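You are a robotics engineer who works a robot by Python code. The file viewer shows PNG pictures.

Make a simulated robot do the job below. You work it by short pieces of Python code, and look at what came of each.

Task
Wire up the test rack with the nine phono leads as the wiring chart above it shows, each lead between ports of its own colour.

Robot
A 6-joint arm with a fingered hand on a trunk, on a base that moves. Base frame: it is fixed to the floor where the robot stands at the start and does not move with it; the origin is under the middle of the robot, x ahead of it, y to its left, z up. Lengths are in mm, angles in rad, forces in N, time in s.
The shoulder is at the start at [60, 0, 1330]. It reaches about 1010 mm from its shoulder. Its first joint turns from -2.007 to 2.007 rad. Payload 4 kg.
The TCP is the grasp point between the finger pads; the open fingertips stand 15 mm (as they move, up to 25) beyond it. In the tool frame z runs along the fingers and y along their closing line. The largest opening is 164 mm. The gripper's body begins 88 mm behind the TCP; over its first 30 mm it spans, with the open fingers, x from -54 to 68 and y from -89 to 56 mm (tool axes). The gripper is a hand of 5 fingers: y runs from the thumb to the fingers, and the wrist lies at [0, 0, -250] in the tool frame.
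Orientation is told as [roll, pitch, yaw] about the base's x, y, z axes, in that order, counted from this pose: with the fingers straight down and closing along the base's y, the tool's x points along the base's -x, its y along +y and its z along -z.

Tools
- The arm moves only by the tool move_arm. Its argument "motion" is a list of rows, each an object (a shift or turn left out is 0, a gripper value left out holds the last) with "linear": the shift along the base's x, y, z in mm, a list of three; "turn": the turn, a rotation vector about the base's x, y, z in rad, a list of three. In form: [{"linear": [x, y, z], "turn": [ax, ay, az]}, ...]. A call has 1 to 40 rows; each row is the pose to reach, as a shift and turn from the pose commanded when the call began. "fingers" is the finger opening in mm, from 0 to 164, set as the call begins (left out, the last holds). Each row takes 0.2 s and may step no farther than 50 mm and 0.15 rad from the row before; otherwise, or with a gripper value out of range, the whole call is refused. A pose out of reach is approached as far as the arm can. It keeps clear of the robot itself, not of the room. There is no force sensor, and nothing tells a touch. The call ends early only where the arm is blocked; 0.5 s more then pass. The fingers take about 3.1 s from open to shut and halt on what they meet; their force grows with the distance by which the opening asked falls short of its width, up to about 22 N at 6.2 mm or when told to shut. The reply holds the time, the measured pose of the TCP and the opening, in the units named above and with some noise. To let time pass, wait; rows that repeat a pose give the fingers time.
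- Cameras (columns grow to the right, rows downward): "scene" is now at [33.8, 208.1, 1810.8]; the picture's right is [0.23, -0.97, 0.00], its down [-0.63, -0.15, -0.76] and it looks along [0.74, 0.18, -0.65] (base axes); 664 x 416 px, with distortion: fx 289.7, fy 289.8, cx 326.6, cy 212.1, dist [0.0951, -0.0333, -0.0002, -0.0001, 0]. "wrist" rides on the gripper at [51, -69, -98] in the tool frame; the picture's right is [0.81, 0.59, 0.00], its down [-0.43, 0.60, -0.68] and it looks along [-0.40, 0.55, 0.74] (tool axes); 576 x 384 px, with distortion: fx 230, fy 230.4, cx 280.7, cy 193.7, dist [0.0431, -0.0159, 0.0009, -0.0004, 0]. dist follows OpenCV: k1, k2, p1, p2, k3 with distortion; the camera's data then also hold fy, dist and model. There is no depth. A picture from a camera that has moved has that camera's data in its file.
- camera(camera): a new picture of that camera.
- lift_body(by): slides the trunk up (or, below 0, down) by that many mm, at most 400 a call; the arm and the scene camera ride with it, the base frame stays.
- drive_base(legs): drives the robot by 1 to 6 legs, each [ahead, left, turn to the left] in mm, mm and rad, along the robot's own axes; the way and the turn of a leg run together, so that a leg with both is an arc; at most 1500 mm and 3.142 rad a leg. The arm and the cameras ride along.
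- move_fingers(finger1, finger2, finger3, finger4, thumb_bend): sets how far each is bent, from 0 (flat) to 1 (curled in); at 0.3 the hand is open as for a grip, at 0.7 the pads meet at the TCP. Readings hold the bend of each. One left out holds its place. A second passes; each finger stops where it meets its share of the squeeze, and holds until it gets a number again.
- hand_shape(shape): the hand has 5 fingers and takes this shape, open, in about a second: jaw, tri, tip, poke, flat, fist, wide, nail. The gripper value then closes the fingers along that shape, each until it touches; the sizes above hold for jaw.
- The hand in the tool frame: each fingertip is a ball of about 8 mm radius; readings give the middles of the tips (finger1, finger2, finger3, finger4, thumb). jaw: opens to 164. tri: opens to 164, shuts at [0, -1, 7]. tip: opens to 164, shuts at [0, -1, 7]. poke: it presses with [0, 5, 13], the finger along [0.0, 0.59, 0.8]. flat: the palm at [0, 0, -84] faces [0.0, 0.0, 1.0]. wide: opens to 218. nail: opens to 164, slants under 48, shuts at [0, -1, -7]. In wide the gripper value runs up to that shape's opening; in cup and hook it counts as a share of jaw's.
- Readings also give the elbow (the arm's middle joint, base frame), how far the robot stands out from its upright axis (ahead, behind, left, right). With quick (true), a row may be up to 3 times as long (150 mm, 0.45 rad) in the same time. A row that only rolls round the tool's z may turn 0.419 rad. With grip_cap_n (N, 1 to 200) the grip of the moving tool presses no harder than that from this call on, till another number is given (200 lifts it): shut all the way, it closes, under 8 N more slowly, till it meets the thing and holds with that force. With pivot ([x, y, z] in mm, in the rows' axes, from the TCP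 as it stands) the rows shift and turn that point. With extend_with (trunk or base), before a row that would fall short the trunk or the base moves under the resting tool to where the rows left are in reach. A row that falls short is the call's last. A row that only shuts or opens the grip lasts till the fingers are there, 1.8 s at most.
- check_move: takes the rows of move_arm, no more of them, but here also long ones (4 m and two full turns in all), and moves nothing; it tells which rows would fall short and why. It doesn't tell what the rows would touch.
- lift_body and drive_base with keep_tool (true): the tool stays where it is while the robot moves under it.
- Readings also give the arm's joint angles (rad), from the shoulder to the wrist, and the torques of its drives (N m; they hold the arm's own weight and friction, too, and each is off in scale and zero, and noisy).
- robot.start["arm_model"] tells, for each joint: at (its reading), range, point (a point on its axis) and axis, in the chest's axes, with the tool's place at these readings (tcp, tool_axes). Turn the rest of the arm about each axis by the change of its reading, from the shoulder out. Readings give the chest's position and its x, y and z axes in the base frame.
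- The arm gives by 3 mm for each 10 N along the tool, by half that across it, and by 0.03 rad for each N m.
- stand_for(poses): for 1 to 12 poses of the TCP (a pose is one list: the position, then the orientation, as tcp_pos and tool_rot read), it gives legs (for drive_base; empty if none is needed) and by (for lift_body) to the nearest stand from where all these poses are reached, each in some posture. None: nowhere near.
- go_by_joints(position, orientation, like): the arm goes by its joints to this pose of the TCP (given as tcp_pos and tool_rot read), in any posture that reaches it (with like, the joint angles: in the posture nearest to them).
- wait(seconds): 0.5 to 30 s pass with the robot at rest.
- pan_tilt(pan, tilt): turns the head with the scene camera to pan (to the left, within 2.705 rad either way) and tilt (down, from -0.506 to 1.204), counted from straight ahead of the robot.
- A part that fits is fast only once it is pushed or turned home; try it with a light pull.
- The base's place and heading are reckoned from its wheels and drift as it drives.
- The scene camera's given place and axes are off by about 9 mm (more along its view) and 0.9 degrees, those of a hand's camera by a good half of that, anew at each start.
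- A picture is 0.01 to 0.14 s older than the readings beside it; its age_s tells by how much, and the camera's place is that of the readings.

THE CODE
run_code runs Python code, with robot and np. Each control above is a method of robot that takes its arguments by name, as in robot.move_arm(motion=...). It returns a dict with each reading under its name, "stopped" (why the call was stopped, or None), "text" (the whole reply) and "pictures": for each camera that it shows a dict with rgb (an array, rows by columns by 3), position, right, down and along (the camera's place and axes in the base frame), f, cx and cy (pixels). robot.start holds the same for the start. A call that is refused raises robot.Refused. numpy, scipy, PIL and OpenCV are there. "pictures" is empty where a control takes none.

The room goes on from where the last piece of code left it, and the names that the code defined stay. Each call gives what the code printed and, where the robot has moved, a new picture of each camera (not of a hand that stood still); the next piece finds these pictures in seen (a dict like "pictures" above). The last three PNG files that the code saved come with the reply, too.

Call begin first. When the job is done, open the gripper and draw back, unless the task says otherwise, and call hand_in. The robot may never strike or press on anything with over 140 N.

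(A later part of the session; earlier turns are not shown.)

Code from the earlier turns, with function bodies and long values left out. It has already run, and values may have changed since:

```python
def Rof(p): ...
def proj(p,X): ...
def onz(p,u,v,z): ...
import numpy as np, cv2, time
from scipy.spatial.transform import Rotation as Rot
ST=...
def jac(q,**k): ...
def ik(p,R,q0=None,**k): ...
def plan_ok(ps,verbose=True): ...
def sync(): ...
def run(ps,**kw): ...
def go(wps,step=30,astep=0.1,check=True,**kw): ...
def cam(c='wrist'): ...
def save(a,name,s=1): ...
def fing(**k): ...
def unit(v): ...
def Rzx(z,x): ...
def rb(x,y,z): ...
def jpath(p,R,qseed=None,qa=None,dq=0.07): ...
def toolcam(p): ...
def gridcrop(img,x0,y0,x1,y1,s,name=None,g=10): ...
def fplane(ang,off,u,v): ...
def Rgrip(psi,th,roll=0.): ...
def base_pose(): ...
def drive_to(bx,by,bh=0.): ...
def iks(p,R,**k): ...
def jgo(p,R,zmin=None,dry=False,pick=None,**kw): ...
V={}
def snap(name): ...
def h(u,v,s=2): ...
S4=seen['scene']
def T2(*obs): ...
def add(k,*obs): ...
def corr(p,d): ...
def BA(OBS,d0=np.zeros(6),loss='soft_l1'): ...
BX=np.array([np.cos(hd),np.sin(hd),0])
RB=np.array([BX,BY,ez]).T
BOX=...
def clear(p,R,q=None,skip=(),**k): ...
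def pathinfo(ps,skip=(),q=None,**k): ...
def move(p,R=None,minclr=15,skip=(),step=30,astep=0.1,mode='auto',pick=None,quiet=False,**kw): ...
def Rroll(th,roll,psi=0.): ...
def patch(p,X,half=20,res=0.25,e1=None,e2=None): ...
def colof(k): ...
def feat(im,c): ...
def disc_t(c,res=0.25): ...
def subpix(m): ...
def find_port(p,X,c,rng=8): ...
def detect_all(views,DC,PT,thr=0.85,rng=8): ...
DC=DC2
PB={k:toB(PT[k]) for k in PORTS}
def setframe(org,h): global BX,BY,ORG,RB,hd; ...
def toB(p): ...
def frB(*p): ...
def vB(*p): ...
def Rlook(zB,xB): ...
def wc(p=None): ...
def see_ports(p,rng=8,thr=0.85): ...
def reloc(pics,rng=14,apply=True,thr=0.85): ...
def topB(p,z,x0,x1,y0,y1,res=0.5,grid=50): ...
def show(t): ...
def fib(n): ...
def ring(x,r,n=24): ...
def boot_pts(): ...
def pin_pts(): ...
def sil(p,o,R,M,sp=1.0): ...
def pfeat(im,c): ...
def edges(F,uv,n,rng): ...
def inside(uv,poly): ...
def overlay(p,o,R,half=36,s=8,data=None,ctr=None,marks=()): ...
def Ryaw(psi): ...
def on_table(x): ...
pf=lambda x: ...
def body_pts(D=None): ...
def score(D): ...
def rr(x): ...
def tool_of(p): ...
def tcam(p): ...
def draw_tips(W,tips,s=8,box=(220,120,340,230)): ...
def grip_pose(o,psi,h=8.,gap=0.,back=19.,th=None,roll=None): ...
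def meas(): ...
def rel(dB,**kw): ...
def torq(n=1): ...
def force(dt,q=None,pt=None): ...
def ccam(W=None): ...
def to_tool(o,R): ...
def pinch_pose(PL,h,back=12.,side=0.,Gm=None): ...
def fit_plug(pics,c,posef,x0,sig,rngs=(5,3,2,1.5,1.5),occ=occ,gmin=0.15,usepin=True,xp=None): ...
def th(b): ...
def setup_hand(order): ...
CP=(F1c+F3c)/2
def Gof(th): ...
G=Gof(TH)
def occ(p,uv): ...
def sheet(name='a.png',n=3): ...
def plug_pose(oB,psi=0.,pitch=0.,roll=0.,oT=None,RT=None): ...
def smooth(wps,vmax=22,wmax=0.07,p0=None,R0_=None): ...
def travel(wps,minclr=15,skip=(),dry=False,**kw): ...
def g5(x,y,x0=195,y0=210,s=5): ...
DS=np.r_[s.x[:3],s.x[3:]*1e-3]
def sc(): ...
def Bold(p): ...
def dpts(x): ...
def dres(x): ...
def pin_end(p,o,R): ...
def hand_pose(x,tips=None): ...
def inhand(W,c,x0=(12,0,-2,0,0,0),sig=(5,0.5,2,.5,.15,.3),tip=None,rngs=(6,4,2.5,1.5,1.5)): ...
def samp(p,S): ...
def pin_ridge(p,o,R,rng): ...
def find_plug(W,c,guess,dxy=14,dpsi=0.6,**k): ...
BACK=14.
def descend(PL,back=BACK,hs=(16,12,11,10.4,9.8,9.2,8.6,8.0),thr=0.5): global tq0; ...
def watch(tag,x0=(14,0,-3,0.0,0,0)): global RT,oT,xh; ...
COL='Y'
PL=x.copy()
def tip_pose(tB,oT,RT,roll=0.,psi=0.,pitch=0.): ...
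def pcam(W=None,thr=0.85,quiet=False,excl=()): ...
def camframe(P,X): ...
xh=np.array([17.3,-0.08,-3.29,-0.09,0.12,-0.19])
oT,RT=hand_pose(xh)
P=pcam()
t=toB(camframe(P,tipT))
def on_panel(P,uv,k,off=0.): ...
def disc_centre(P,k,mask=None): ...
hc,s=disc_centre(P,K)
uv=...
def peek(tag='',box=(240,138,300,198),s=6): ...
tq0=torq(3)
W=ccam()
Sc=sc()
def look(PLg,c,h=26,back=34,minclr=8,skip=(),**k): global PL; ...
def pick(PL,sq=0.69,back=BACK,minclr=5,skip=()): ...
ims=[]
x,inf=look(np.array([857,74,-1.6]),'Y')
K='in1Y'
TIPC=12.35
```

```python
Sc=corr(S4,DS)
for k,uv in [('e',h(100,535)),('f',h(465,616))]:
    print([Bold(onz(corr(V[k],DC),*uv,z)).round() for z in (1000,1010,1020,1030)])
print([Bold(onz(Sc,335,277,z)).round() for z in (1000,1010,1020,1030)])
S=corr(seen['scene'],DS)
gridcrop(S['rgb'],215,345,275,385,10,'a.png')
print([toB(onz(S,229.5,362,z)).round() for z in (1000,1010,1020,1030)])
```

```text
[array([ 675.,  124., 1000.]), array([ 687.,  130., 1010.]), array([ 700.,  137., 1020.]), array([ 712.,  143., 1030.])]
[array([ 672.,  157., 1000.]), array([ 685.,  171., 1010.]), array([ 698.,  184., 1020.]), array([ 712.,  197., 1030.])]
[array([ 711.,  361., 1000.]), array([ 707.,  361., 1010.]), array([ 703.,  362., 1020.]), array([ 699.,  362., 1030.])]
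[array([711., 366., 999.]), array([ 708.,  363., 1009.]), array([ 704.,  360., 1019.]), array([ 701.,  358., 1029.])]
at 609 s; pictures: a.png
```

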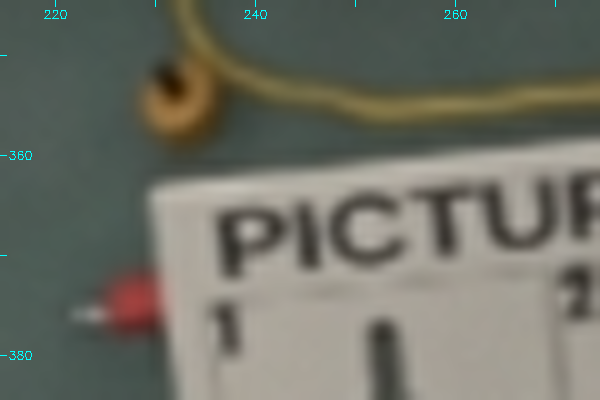

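```python
BOX['sign']=((610,-70,700),(706,364,1025))
travel([(ST.cmdp+vB(30,60,50),None),tip_pose(PB[K]+[-22,0,40],oT,RT)],minclr=8)
move(*tip_pose(PB[K]+[-12,0,4],oT,RT),minclr=3,step=10)
ims=[];tq0=torq(2);x0=xh.copy();o0,R0h=oT.copy(),RT.copy();watch('port',x0)
print('tip px before/after',proj(tcam(W),o0+TIPC*R0h[:,0]),proj(tcam(W),oT+TIPC*RT[:,0]))
def touch(step=0.6,n=16,thr=0.4):
    global tq0
    tq0=torq(3)
    for i in range(n):
        rel([step,0,0]);F=force(torq(1)-tq0)
        if F[0]<-thr:
            F=force((ST.tq+torq(1))/2-tq0)
            if F[0]<-thr*.8:break
    print('contact after',round((i+1)*step,1),F.round(2));return (i+1)*step,F
P=pcam();t=toB(camframe(P,oT+14*RT[:,0]));rel(PB[K]+[-5,1,6]-t)
touch()
P=pcam();hc,s=disc_centre(P,K);uv=proj(tcam(P),oT+TIPC*RT[:,0])[0]
print('disc',hc-PB[K],s,'offset by contact',on_panel(P,uv,K,1.65)-hc,'model',toB(camframe(P,oT+TIPC*RT[:,0]))-hc)
ims.append(overlay(tcam(P),oT,RT,half=30,s=6,ctr=(262,165),marks=[proj(P,frB(hc))[0]]));peek();sheet()
```

```text
32 rows {'err': 0.0, 'step': 0.09, 'clr': (15.7, 'sign', 3), 'q': array([-0.803,  1.051,  1.952, -2.19 ,  0.593,  0.451])}
move [946.6 271.2 815.3] {'err': 0.0, 'step': 0.03, 'clr': (18.6, 'sign', 3), 'q': array([-0.785,  1.155,  1.865, -2.231,  0.601,  0.479])}
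port F [-0.1 -0.   0. ] x [14.34 -0.11 -4.38  0.01  0.02 -0.05] tip [30.9 -0.1 -5.4] {'n': 16, 'inl': 14, 'med': 0.15, 'pin': 8, 'po': np.float64(-0.1)} [11.5 -4.   9.7 -7.1  9.   8.4] 22.7
tip px before/after [[254.601 156.935]] [[253.594 157.264]]
pnp ['in2W', 'in2Y', 'in1R', 'in1W', 'in1Y'] [-2.8 -0.5 -0.8  1.5 -2.2  2.3] res 0.82
contact after 4.8 [-1.15  0.17  0.11]
pnp ['in2W', 'in2Y', 'in1R', 'in1W'] [-2.1 -1.   0.1  3.7 -2.8  4.6] res 0.49
disc [ 0.     0.406 -0.048] 0.818382203578949 offset by contact [-1.65  -0.411  7.578] model [-1.21   0.129  6.936]
 F [-0.8  0.2 -0.2] [11.5 -4.   9.7 -7.1 10.2  8.2]
at 628 s; pictures: scene, wrist, a.png
```

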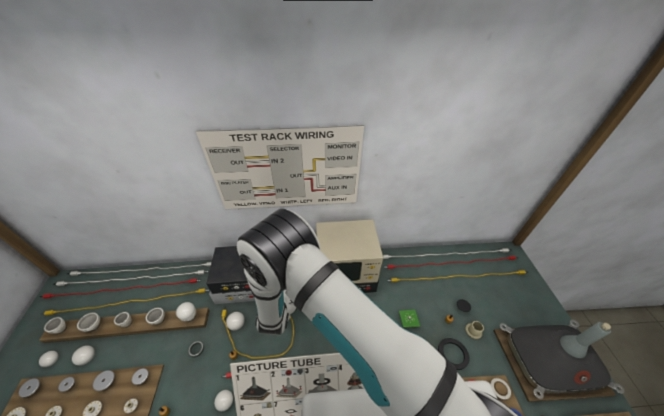

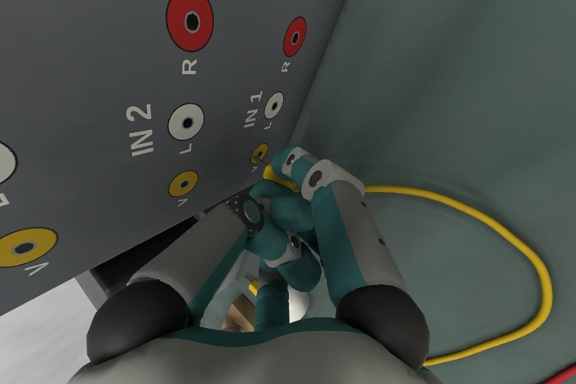

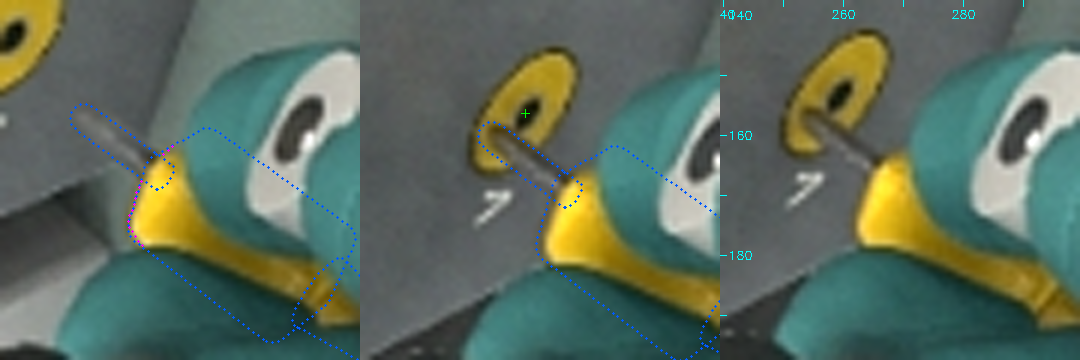

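```python
off=on_panel(P,(254.8,157.6),K,1.65)-hc;print(off)
xc=toB(ST.cmdp)[0]-0.5
rel([-2,0,0]);rel([0,-off[1],-off[2]]);ims=[];tq0=torq(3);peek('aim')
touch(0.6,12,0.5);d=toB(ST.cmdp)[0]-xc;print('depth',d);peek('touch')
rel([-0.9,0,0]);tq0b=tq0.copy();print(force(torq(2)-tq0));c0=ST.cmdp.copy()
for nm,v in [('+y',(0,1,0)),('-y',(0,-1,0)),('+z',(0,0,1)),('-z',(0,0,-1))]:
    s=''
    for k in range(1,7):
        go([(c0+vB(v)*0.5*k,None)]);F=force(torq(1)-tq0);s+=' %.1f:%s'%(.5*k,F.round(1))
        if F@v<-0.8:break
    print(nm,s);peek(nm);go([(c0,None)])
sheet()
```

```text
[-1.65   0.422  6.058]
aim F [-0.  -0.1  0.1] [11.5 -4.   9.7 -7.1 10.2  8.2]
contact after 4.8 [-0.77  0.37  0.59]
depth 3.300000000000182
touch F [-0.7  0.5  0.6] [11.5 -4.   9.7 -7.1 10.2  8.2]
[-0.708  0.438  0.564]
+y  0.5:[-0.3  0.5  0.1] 1.0:[-0.2 -0.2  0.2] 1.5:[-0.4 -0.   0.4] 2.0:[-0.6 -0.8  0.1]
+y F [-0.6 -0.8  0.1] [11.5 -4.   9.7 -7.1 10.2  8.2]
-y  0.5:[-0.1  0.6  0.4] 1.0:[-1.5  0.5  1.3] 1.5:[-1.2  0.8  1.2]
-y F [-1.2  0.8  1.2] [11.5 -4.   9.7 -7.1 10.2  8.2]
+z  0.5:[-0.4 -0.4  0.2] 1.0:[-0.  -0.2  0. ] 1.5:[-0.7 -0.   0.4] 2.0:[-0.6 -0.2  0.2] 2.5:[ 0.1 -0.1 -0.6] 3.0:[-0.1 -0.4 -0.3]
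+z F [-0.1 -0.4 -0.3] [11.5 -4.   9.7 -7.1 10.2  8.2]
-z  0.5:[-0.   0.5  0.2] 1.0:[-0.2  0.3  0. ] 1.5:[-0.8  0.1  0.8]
-z F [-0.8  0.1  0.8] [11.5 -4.   9.7 -7.1 10.2  8.2]
at 658 s; pictures: scene, wrist, a.png
```

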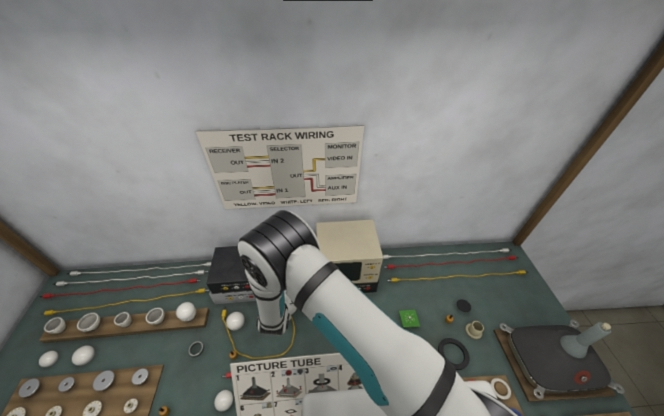

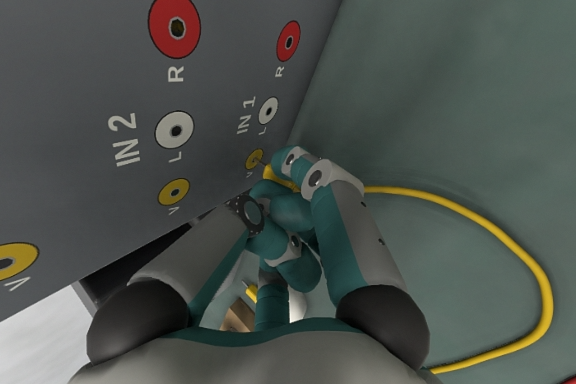

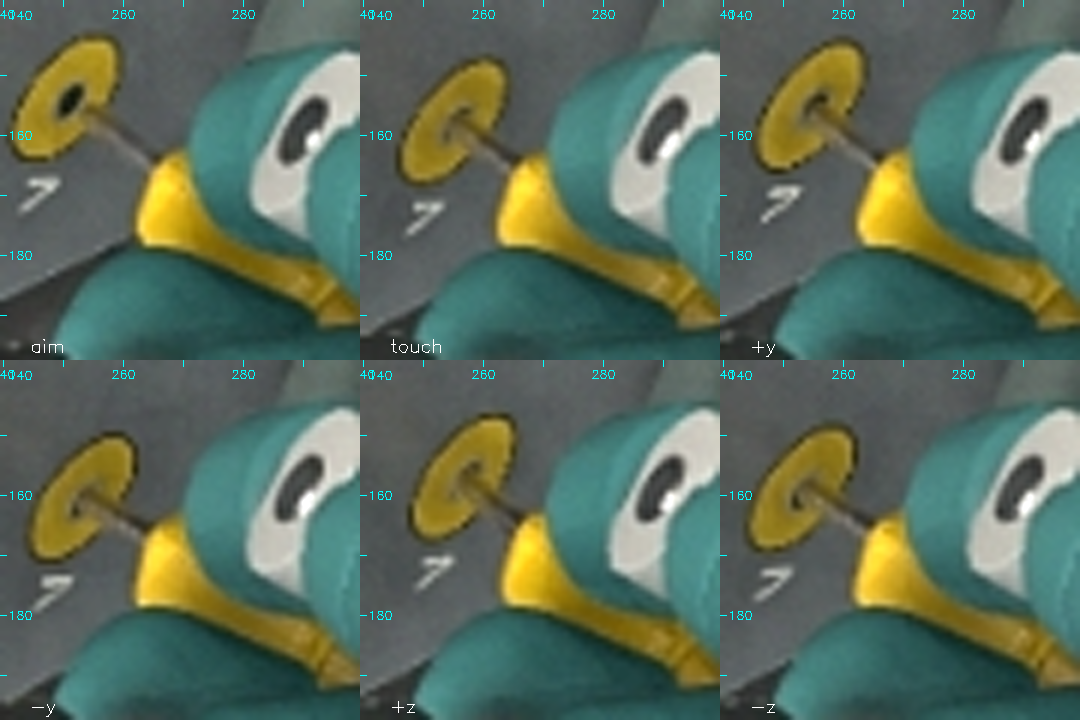

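```python
go([(c0+vB(0,0.6,0.9),None)]);ims=[]
for i in range(14):
    rel([0.6,0,0]);F=force(torq(2)-tq0);d=toB(ST.cmdp)[0]-xc
    print('d %.1f'%d,F.round(1),((ST.cmdp-c0)@RB)[1:].round(1))
    if i%2==1:peek(round(d,1))
    if F[0]<-4:break
    lat=np.clip(F[1:]*0.5,-.5,.5)
    if np.abs(F[1:]).max()>0.4: rel([0,lat[0],lat[1]])
peek(round(d,1));sheet()
```

```text
d 3.0 [-0.  -0.3 -0.1] [0.6 0.9]
d 3.6 [-0.6 -0.2 -0. ] [0.6 0.9]
3.6 F [-0.8 -0.2  0.1] [11.5 -4.   9.7 -7.1 10.2  8.2]
d 4.2 [-1.3 -0.1  0.4] [0.6 0.9]
d 4.8 [-1.5 -0.4  0.5] [0.5 1.1]
4.8 F [-1.6 -0.4  0.5] [11.5 -4.   9.7 -7.1 10.2  8.2]
d 5.4 [-2.  -0.3  0.4] [0.3 1.4]
d 6.0 [-2.9 -0.1  0.8] [0.2 1.6]
6.0 F [-2.9 -0.1  0.8] [13.1 -2.7  9.7 -5.8 10.2  8. ]
d 6.6 [-2.8  0.5  1. ] [0.1 1.9]
d 7.2 [-4.1  0.6  1.6] [0.3 2.4]
7.2 F [-4.2  0.5  1.6] [13.1 -2.7  9.7 -5.8 11.5  8. ]
7.2 F [-4.2  0.5  1.6] [13.1 -2.7  9.7 -5.8 11.5  8. ]
at 672 s; pictures: scene, wrist, a.png
```

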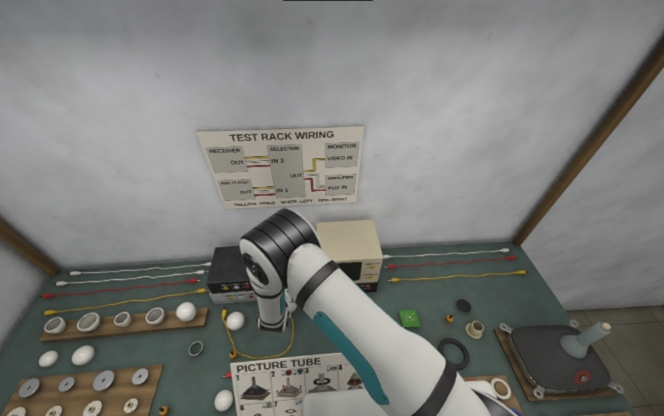

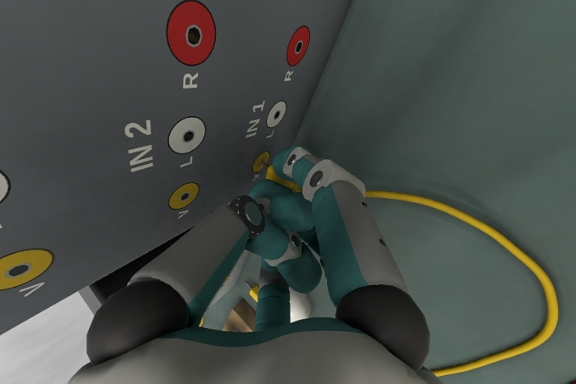

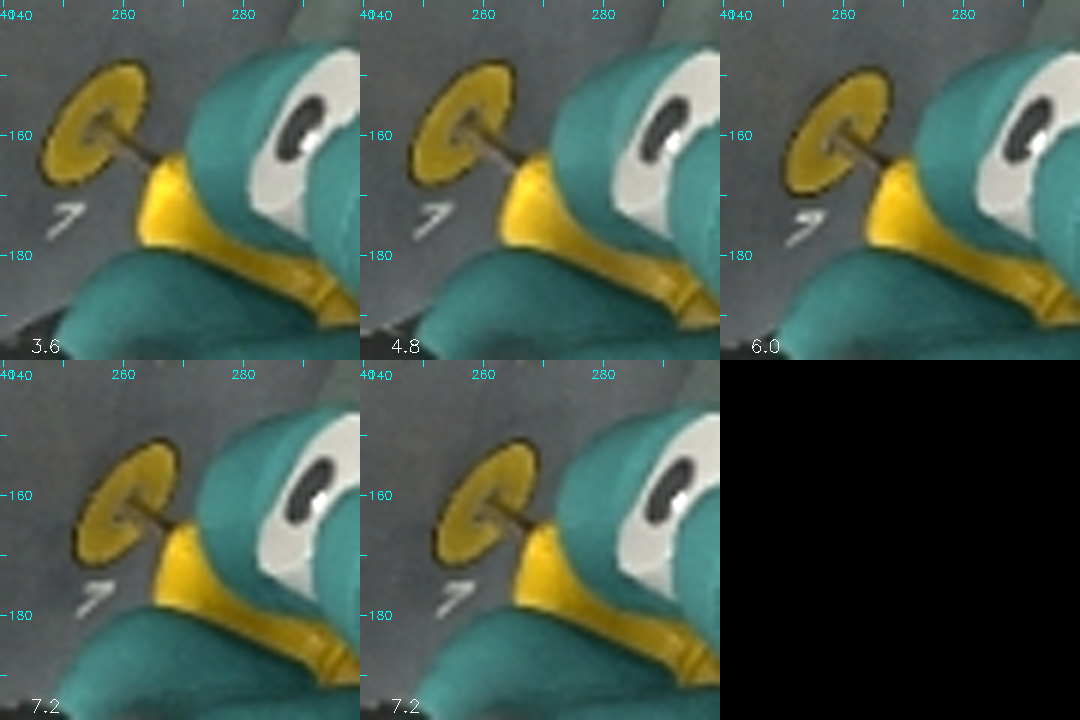

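```python
def gap(K,x0=None,show=True):
    """distance of the plug's front face from the panel, from the outline, with the pin taken to lie in the hole"""
    P=pcam(quiet=True,excl=(K,));P['tips']=ST.tips;hc=frB(PB[K])
    def pf(x):
        R=RB@Rot.from_euler('zyx',[x[1],-x[2],x[3]]).as_matrix();return hc+vB(0,x[4],x[5])-x[0]*R[:,0],R
    g0=(hc-camframe(P,oT))@BX if x0 is None else x0
    best=None
    for g in (g0,g0+2):
        x,inf,data=fit_plug([P],COL,pf,[g,0,0,0,0,0],[10,.08,.08,.15,.3,.3],rngs=(4,2.5,1.5,1.5),usepin=False)
        if best is None or inf['inl']>best[1]['inl']:best=(x,inf,data)
    x,inf,data=best
    if show:ims.append(overlay(P,*pf(x),half=30,s=6,ctr=(268,168),data=data[0]))
    return x,inf
ims=[];print(gap(K))
def wiggle(a=0.8,adv=0.):
    c=ST.cmdp.copy();ps=[(c+vB(adv*(i+1)/9,a*np.cos(t),a*np.sin(t)),ST.cmdR) for i,t in enumerate(np.arange(8)*np.pi/2)]+[(c+vB(adv,0,0),ST.cmdR)];return run(ps)
for i in range(5):
    wiggle(1.0,0.6 if i else 0);F=force(torq(2)-tq0);print('d %.1f'%(toB(ST.cmdp)[0]-xc),F.round(1),gap(K),ST.tips[[0,2]].ravel())
    if F[0]<-5.2:break
sheet()
```

```text
(array([ 9.083,  0.043, -0.002, -0.138, -0.   , -0.003]), {'n': 12, 'inl': 12, 'med': 0.1, 'pin': 0, 'po': np.float64(0.0)})
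d 7.2 [-3.  -0.5  0.9] (array([ 8.674, -0.002, -0.024, -0.107,  0.022,  0.015]), {'n': 13, 'inl': 13, 'med': 0.11, 'pin': 0, 'po': np.float64(0.0)}) [13.1 -2.7  9.7 -5.8 11.5  8. ]
d 7.8 [-1.4  0.8  0.5] (array([ 6.902,  0.003,  0.008, -0.076, -0.02 , -0.024]), {'n': 12, 'inl': 12, 'med': 0.18, 'pin': 0, 'po': np.float64(0.0)}) [13.1 -2.7  9.7 -5.8 11.5  8. ]
d 8.4 [-2.6  0.2  0.8] (array([ 6.732,  0.001,  0.001, -0.072, -0.004, -0.008]), {'n': 11, 'inl': 9, 'med': 0.19, 'pin': 0, 'po': np.float64(0.0)}) [13.1 -2.7  9.7 -5.8 11.5  8. ]
d 9.0 [-1.2  0.9  0.9] (array([ 6.165,  0.041, -0.003, -0.102,  0.004,  0.004]), {'n': 11, 'inl': 10, 'med': 0.2, 'pin': 0, 'po': np.float64(0.0)}) [11.9 -3.5  8.9 -6.2 10.9  8. ]
d 9.6 [-2.5  0.8  0.4] (array([ 6.365,  0.012,  0.   , -0.023,  0.   , -0.001]), {'n': 10, 'inl': 7, 'med': 0.14, 'pin': 0, 'po': np.float64(0.0)}) [12.7 -3.1  8.8 -6.3 10.7  8. ]
at 687 s; pictures: scene, wrist, a.png
```

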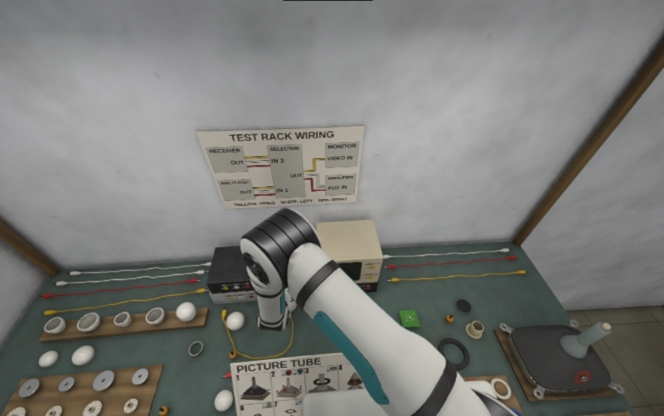

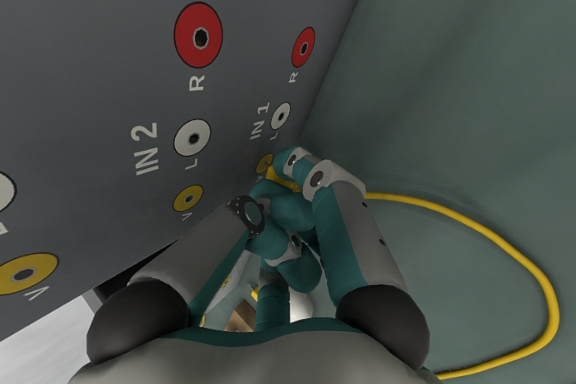

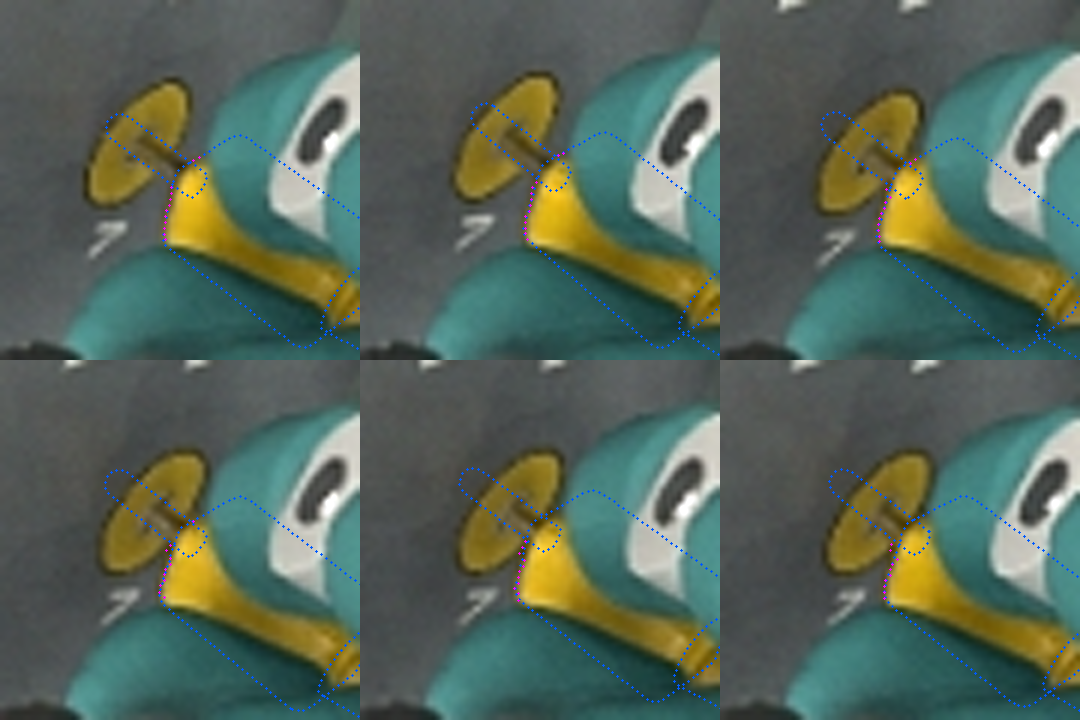

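```python
ims=[];F=force(torq(1)-tq0)
for i in range(12):
    wiggle(1.0,0.8 if F[0]>-3.5 else 0.3);F=force(torq(2)-tq0);print('d %.1f'%(toB(ST.cmdp)[0]-xc),F.round(1),gap(K)[0][0].round(1),ST.tips[[0,2]].ravel())
    if F[0]<-4.8:break
sheet(n=4)
```

```text
d 10.4 [-2.5  0.2  0.5] 6.6 [12.7 -3.1  8.8 -6.3 10.7  8. ]
d 11.2 [-3.6  1.1  1.8] 6.5 [12.7 -3.1  8.8 -6.3 10.7  8. ]
d 11.5 [ 1.3 -1.6  8.2] -2.5 [ 8.8 -2.8  8.1 -4.1  8.7  5.7]
d 12.3 [ 1.  -0.3  2. ] -2.0 [10.7 -2.8  6.9 -5.  10.1  6.8]
d 13.1 [-1.5  1.1  3.5] -2.9 [ 8.8 -2.7  7.7 -6.6  8.4  6.7]
d 13.9 [-1.  -0.7  1.4] -2.3 [ 9.3 -3.4  7.3 -6.1  8.1  8.9]
d 14.7 [-0.  -0.4  1.5] -2.6 [13.1 -1.7  6.7 -5.3 11.4  6.3]
d 15.5 [-0.6 -0.6  1.6] -6.4 [ 9.5 -3.6  6.4 -8.2  6.1  7.1]
d 16.3 [-0.9 -0.1  2.4] -1.6 [ 8.1 -6.9  7.7 -3.4 12.6  8. ]
d 17.1 [-1.8  0.8  2.4] -2.2 [ 9.9 -2.8  6.7 -5.8  3.6  5.2]
d 17.9 [-0.4 -0.1  0.4] -2.4 [10.6 -4.   6.9 -6.2  7.2  7.3]
d 18.7 [-0.9  0.   0.7] -2.3 [10.6 -3.2  6.7 -5.8 12.3  8.5]
at 728 s; pictures: scene, wrist, a.png
```

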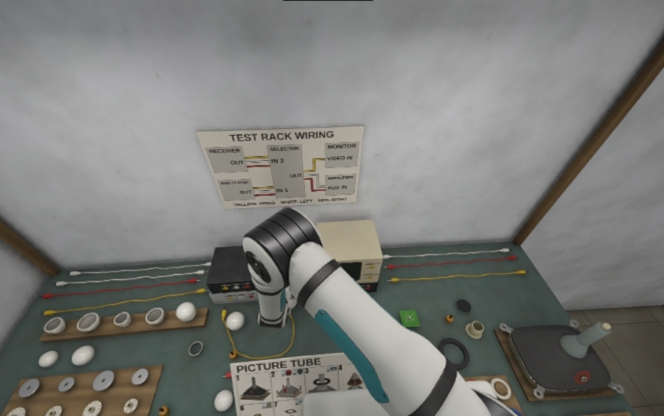

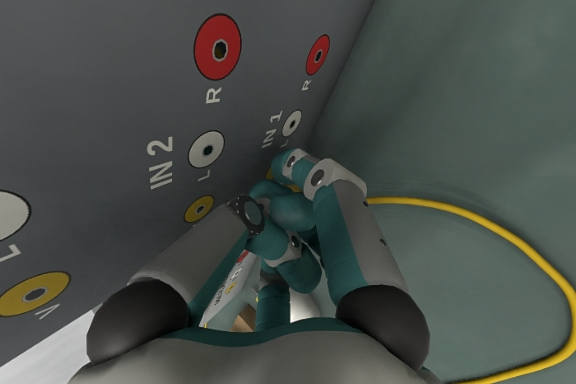

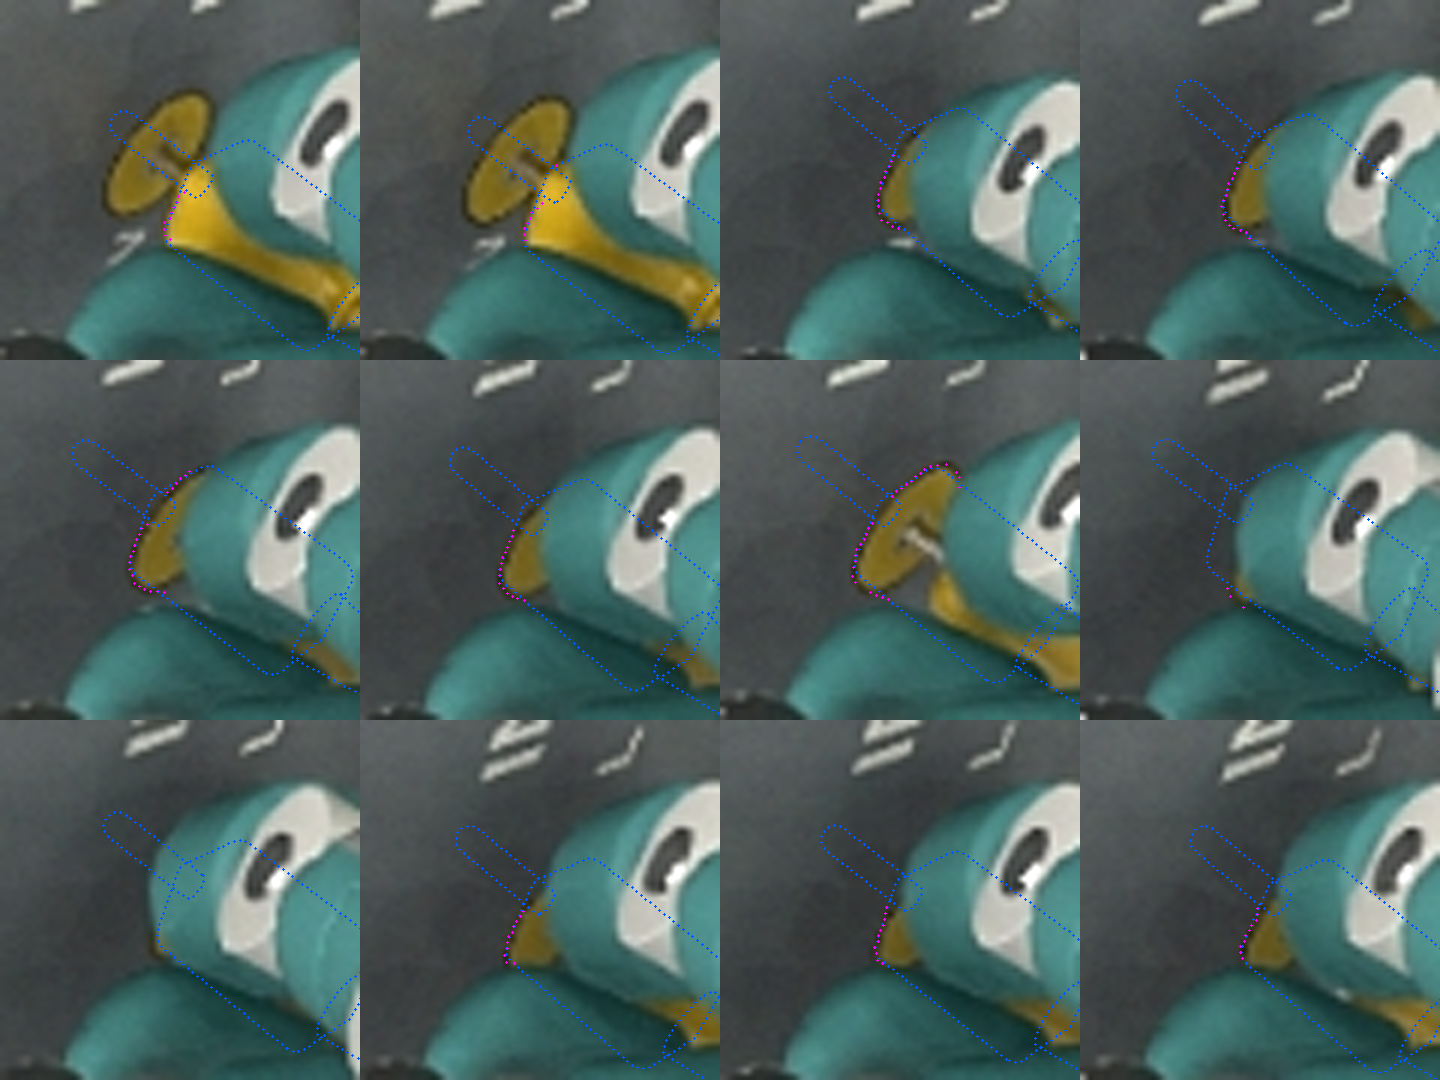

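```python
rel([-1,0,4]);fing(finger1=0.64,finger3=0.64);rel([-15,0,8],step=6);ims=[]
W1=pcam(excl=(K,));ims.append(gridcrop(np.clip(W1['rgb']*1.7,0,255).astype(np.uint8),225,125,325,215,6))
rel([-12,25,5],step=8);W2=pcam(excl=(K,));ims.append(gridcrop(np.clip(W2['rgb']*1.7,0,255).astype(np.uint8),215,95,315,185,6));sheet(n=2)
```

```text
pnp ['outY', 'in2R', 'in2W', 'in2Y', 'in1R', 'in1W'] [-2.  -2.7  0.4 -1.7 -3.2  5.6] res 0.85
pnp ['outY', 'in2W', 'in2Y', 'in1W'] [-2.2 -2.1 -0.4 -3.  -4.   2.1] res 1.23
at 732 s; pictures: scene, wrist, a.png
```

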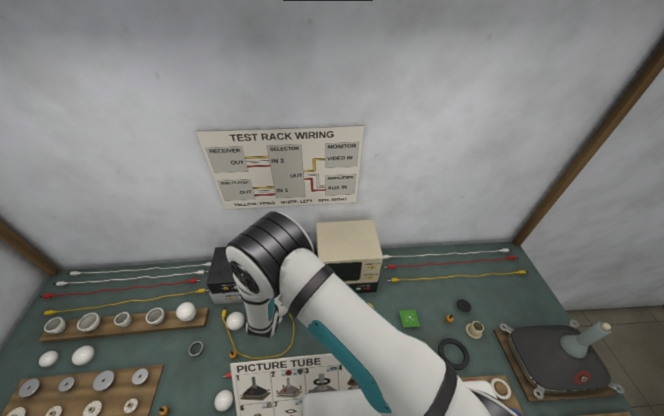

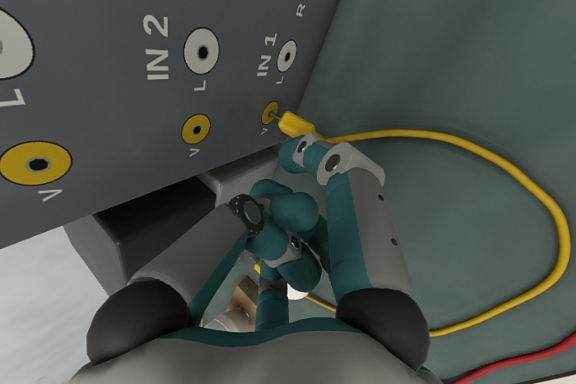

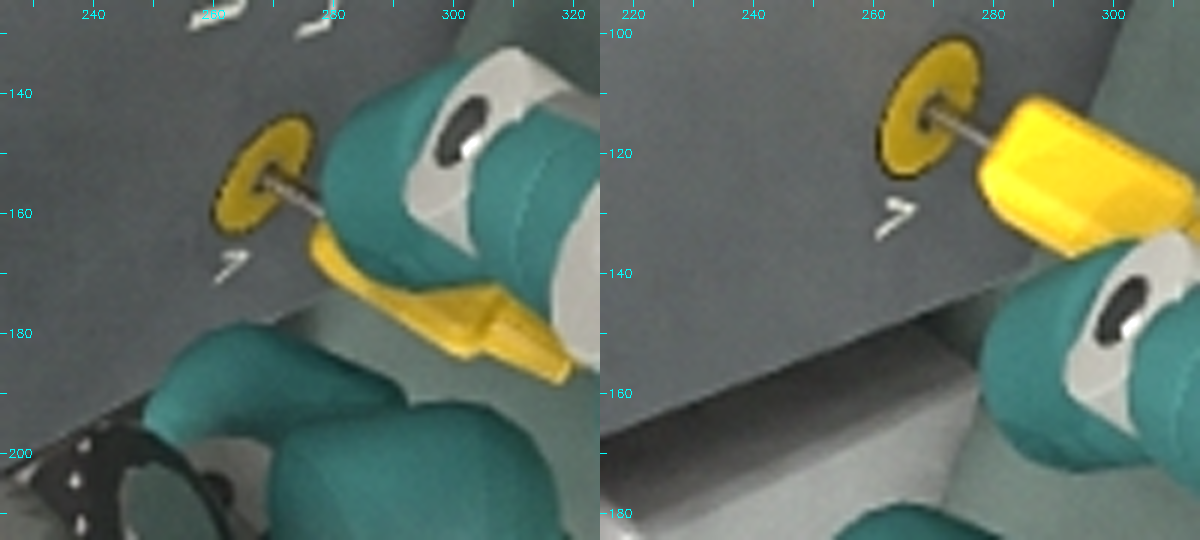

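```python
def port_pose(K):
    hc=frB(PB[K])
    def pf(x):
        R=RB@Rot.from_euler('ZYX',[x[1],-x[2],x[3]]).as_matrix();return hc+vB(0,x[4],x[5])-x[0]*R[:,0],R
    return pf
def fit_port(pics,K,c,g0=(9,),sig=(10,.3,.3,.6,.7,.7),rolls=(0,.4,-.4),show=True,usepin=False):
    pf=port_pose(K);best=None
    def oc(p,uv):
        dsc=proj(p,frB(PB[K])+np.array([vB(0,9.5*np.cos(a),9.5*np.sin(a)) for a in np.arange(0,6.3,.3)]))
        return occ(p,uv)|(inside(uv,dsc)>-1.5)
    for g in g0:
        for r in rolls:
            x,inf,data=fit_plug(pics,c,pf,[g,0,0.05,r,0,0],sig,rngs=(6,4,2.5,1.5,1.5),usepin=usepin,occ=oc,xp=[g,0,0,0,0,0])
            if best is None or inf['inl']>best[1]['inl']:best=(x,inf,data)
    x,inf,data=best
    if show:
        for P,d in zip(pics,data):ims.append(overlay(P,*pf(x),half=36,s=5,data=d))
    return x,inf
ims=[];print(fit_port([W1,W2],K,'Y'));print(fit_port([W2],K,'Y'));sheet()
```

```text
(array([ 9.934,  0.013,  0.16 , -0.731, -0.018,  0.031]), {'n': 90, 'inl': 86, 'med': 0.18, 'pin': 0, 'po': np.float64(0.0)})
(array([10.462,  0.039,  0.106, -0.751, -0.017,  0.167]), {'n': 72, 'inl': 68, 'med': 0.19, 'pin': 0, 'po': np.float64(0.0)})
at 732 s; pictures: a.png
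```

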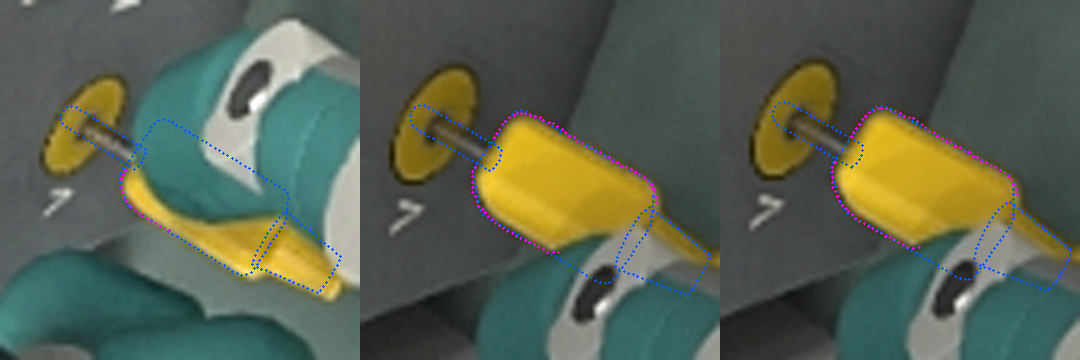

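```python
def regrip_pose(K,x,d,back=15.,up=0.5,roll=None,out=0.,lift=0.):
    o,Rp=port_pose(K)(x);a=Rp[:,0];r=x[3] if roll is None else roll
    Rh=RB@Rot.from_euler('X',r).as_matrix();R=Rh@G.T
    c=o-back*a+(up+lift)*Rh[:,2]-out*BX-vB(d)
    return c-R@CP,R
xp=np.array([10,0.02,0.14,-0.73,0,0]);dd=np.array([-2.1,-2.3,0])
move(*regrip_pose(K,xp,dd,lift=22,out=6),minclr=3)
P=pcam(excl=(K,));dd=P['d'];ims=[];print(fit_port([P,W2],K,'Y',g0=(10,),rolls=(-.7,)))
move(*regrip_pose(K,xp,dd),minclr=3,step=6);P=pcam(excl=(K,));tq0=torq(3)
o,Rp=port_pose(K)(xp);print('plug axis in hand',(tcam(P)['position']+Rof(tcam(P))@Rof(P).T@(o-15*Rp[:,0]-P['position'])-CP)@G)
ims.append(overlay(P,o,Rp,half=36,s=5));sheet()
```

```text
move [960.3 292.2 817.8] {'err': 0.0, 'step': 0.22, 'clr': (20.6, 'left', 10), 'q': array([-0.956,  1.404,  1.322, -1.208,  1.038, -0.824])}
pnp ['in2W', 'in2Y', 'recR'] [-3.1 -0.7  0.  -2.1 -0.5  4. ] res 0.05
(array([10.34 ,  0.042,  0.107, -0.754,  0.209, -0.165]), {'n': 94, 'inl': 88, 'med': 0.21, 'pin': 0, 'po': np.float64(0.0)})
move [967.3 275.9 801.4] {'err': 0.0, 'step': 0.01, 'clr': (14.2, 'sel', 16), 'q': array([-0.929,  1.438,  1.312, -1.245,  1.019, -0.801])}
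pnp ['in2Y', 'in1R', 'in1W'] [-2.1 -1.   0.1 -0.1  0.5 -0.7] res 0.06
plug axis in hand [-0.988  0.266 -0.435]
at 737 s; pictures: scene, wrist, a.png
```

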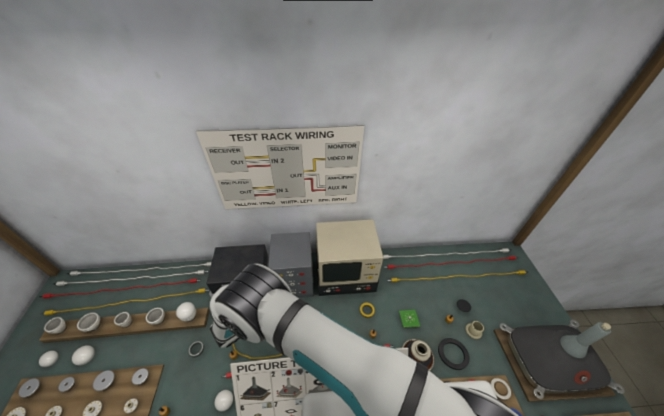

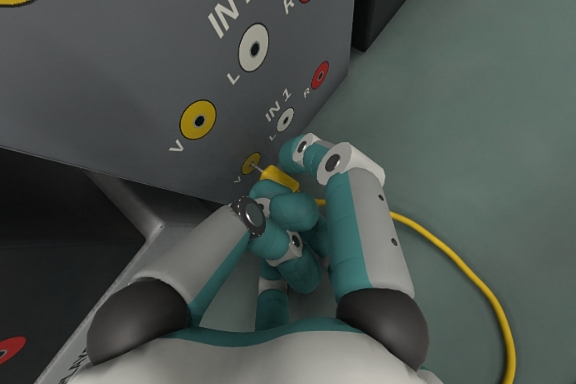

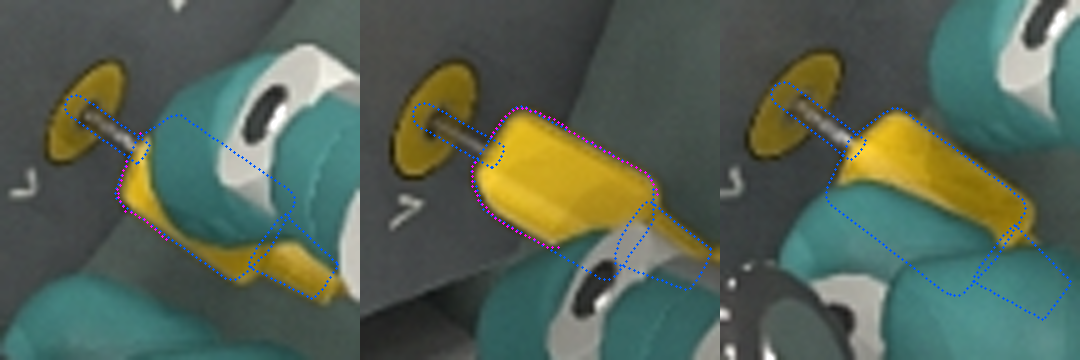

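```python
ims=[];fing(finger1=0.668,finger3=0.668);fing(finger1=0.695,finger3=0.695);torq();peek('shut')
rel([0,0,2.5]);torq();peek('level')
def tipd(): return float(np.linalg.norm(ST.tips[0]-ST.tips[2]))
x0c=toB(ST.cmdp)[0];F=np.zeros(3)
for i in range(14):
    if i<4: rel([1,0,0])
    else: wiggle(0.7,0.8)
    F=force(torq(1)-tq0);peek('%.1f'%(toB(ST.cmdp)[0]-x0c))
    if F[0]<-7 or tipd()<20 or np.abs(F[1:]).max()>4.5:break
sheet(n=4)
```

```text
shut F [-2.5 -0.5  0.3] [12.2 -3.7  8.1 -7.6 10.3  9. ]
level F [-1.7 -0.8 -0.4] [11.2 -3.5  7.8 -8.2 10.5  7.9]
1.0 F [-3.5 -0.3 -0.3] [12.  -3.3  8.2 -7.   9.1  8.2]
2.0 F [-4.6 -0.4 -0.7] [12.  -3.3  8.2 -7.   9.1  8.2]
3.0 F [-3.4 -0.5 -0.3] [11.9 -3.7  7.5 -6.8 10.1  7.3]
4.0 F [-3.4 -0.5 -1. ] [11.9 -3.7  7.5 -6.8 10.1  7.3]
4.8 F [-5.  -0.   0.3] [11.9 -3.9  8.1 -8.1  9.3  8.4]
5.6 F [-3.5 -1.4  0.2] [11.8 -4.   8.2 -8.1  9.3  8.4]
6.4 F [-5.8  0.6  0.9] [11.7 -4.2  6.7 -6.1 10.3  7.7]
7.2 F [-6.3  0.5  1.5] [11.9 -4.1  7.6 -8.7 10.3  8.6]
8.0 F [-6.8  1.9  1.4] [12.  -4.   7.3 -7.  10.6  8. ]
8.8 F [-6.3  1.4  2.9] [11.8 -4.   9.2 -8.4  8.7  6.7]
9.6 F [-6.5  1.2  2.1] [11.1 -4.7  8.2 -7.1 10.   6.4]
10.4 F [-7.6  3.1  1.6] [11.1 -4.7  8.2 -6.9 10.1  7.8]
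at 765 s; pictures: scene, wrist, a.png
```

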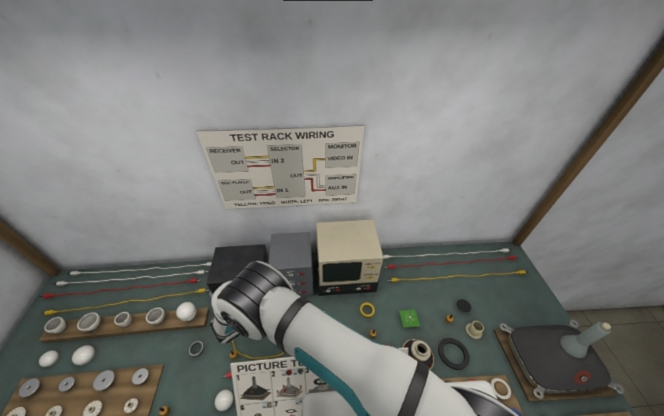

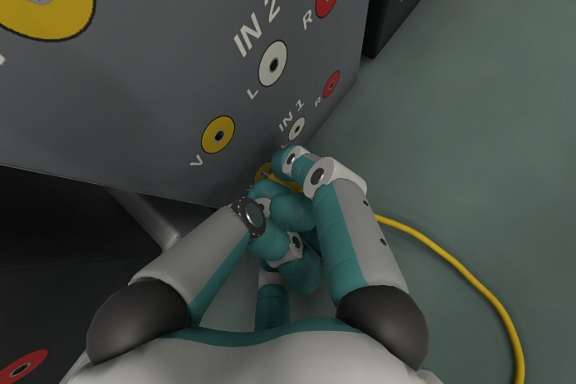

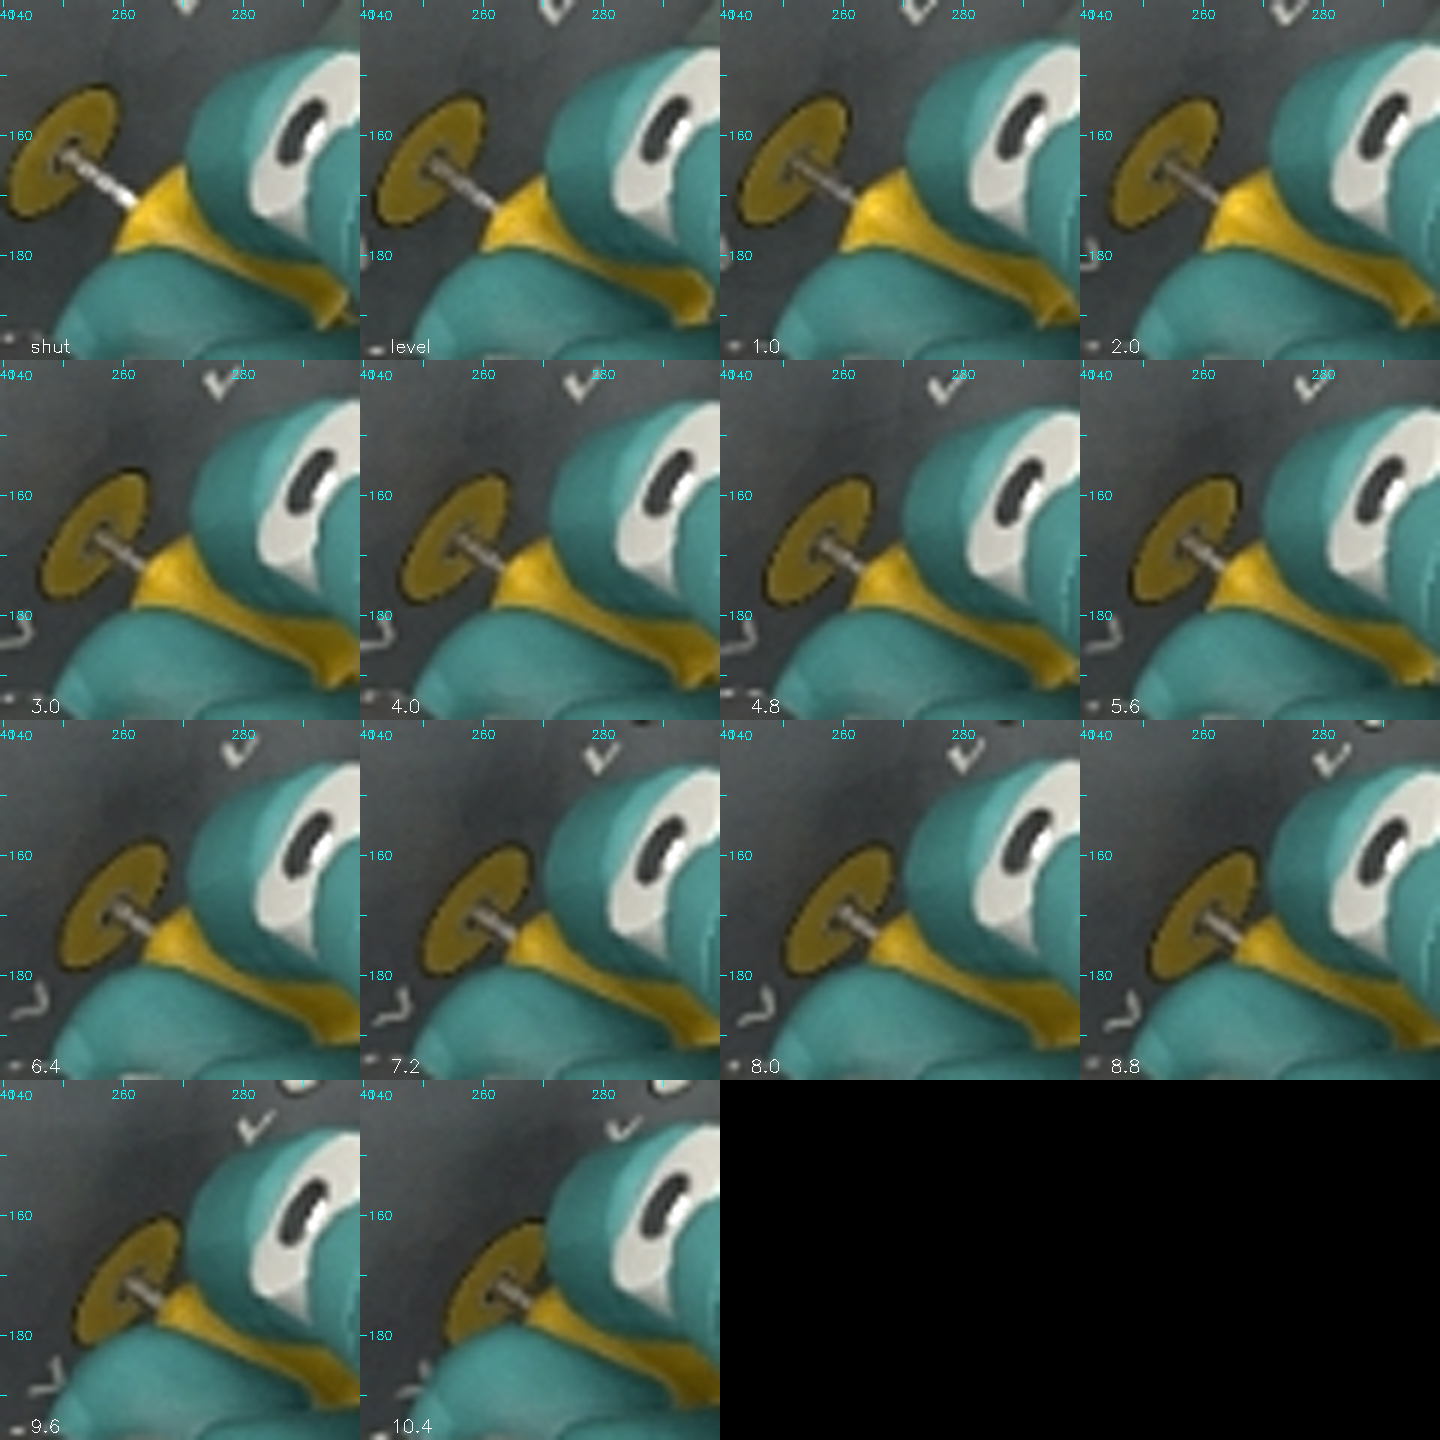

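```python
rel([-2.5,0,0]);fing(finger1=0.64,finger3=0.64);rel([-20,0,0],step=6)
P=pcam(excl=(K,));ims=[];xp,inf=fit_port([P],K,'Y',g0=(6,),rolls=(-.7,));print(xp,inf)
def in_hand(P,X): T=tcam(P);return (T['position']+Rof(T)@Rof(P).T@(X-P['position'])-CP)@G
o,Rp=port_pose(K)(xp);print('rear face in hand',in_hand(P,o-22.5*Rp[:,0]));sheet()
```

```text
pnp ['in2W', 'in2Y', 'in1R', 'in1W'] [-2.4 -1.7  0.1  1.9 -1.4  1.6] res 0.14
[ 8.482 -0.001 -0.233 -0.745 -0.261  0.791] {'n': 58, 'inl': 56, 'med': 0.28, 'pin': 0, 'po': np.float64(0.0)}
rear face in hand [ 5.951 -5.029  6.891]
at 768 s; pictures: scene, wrist, a.png
```

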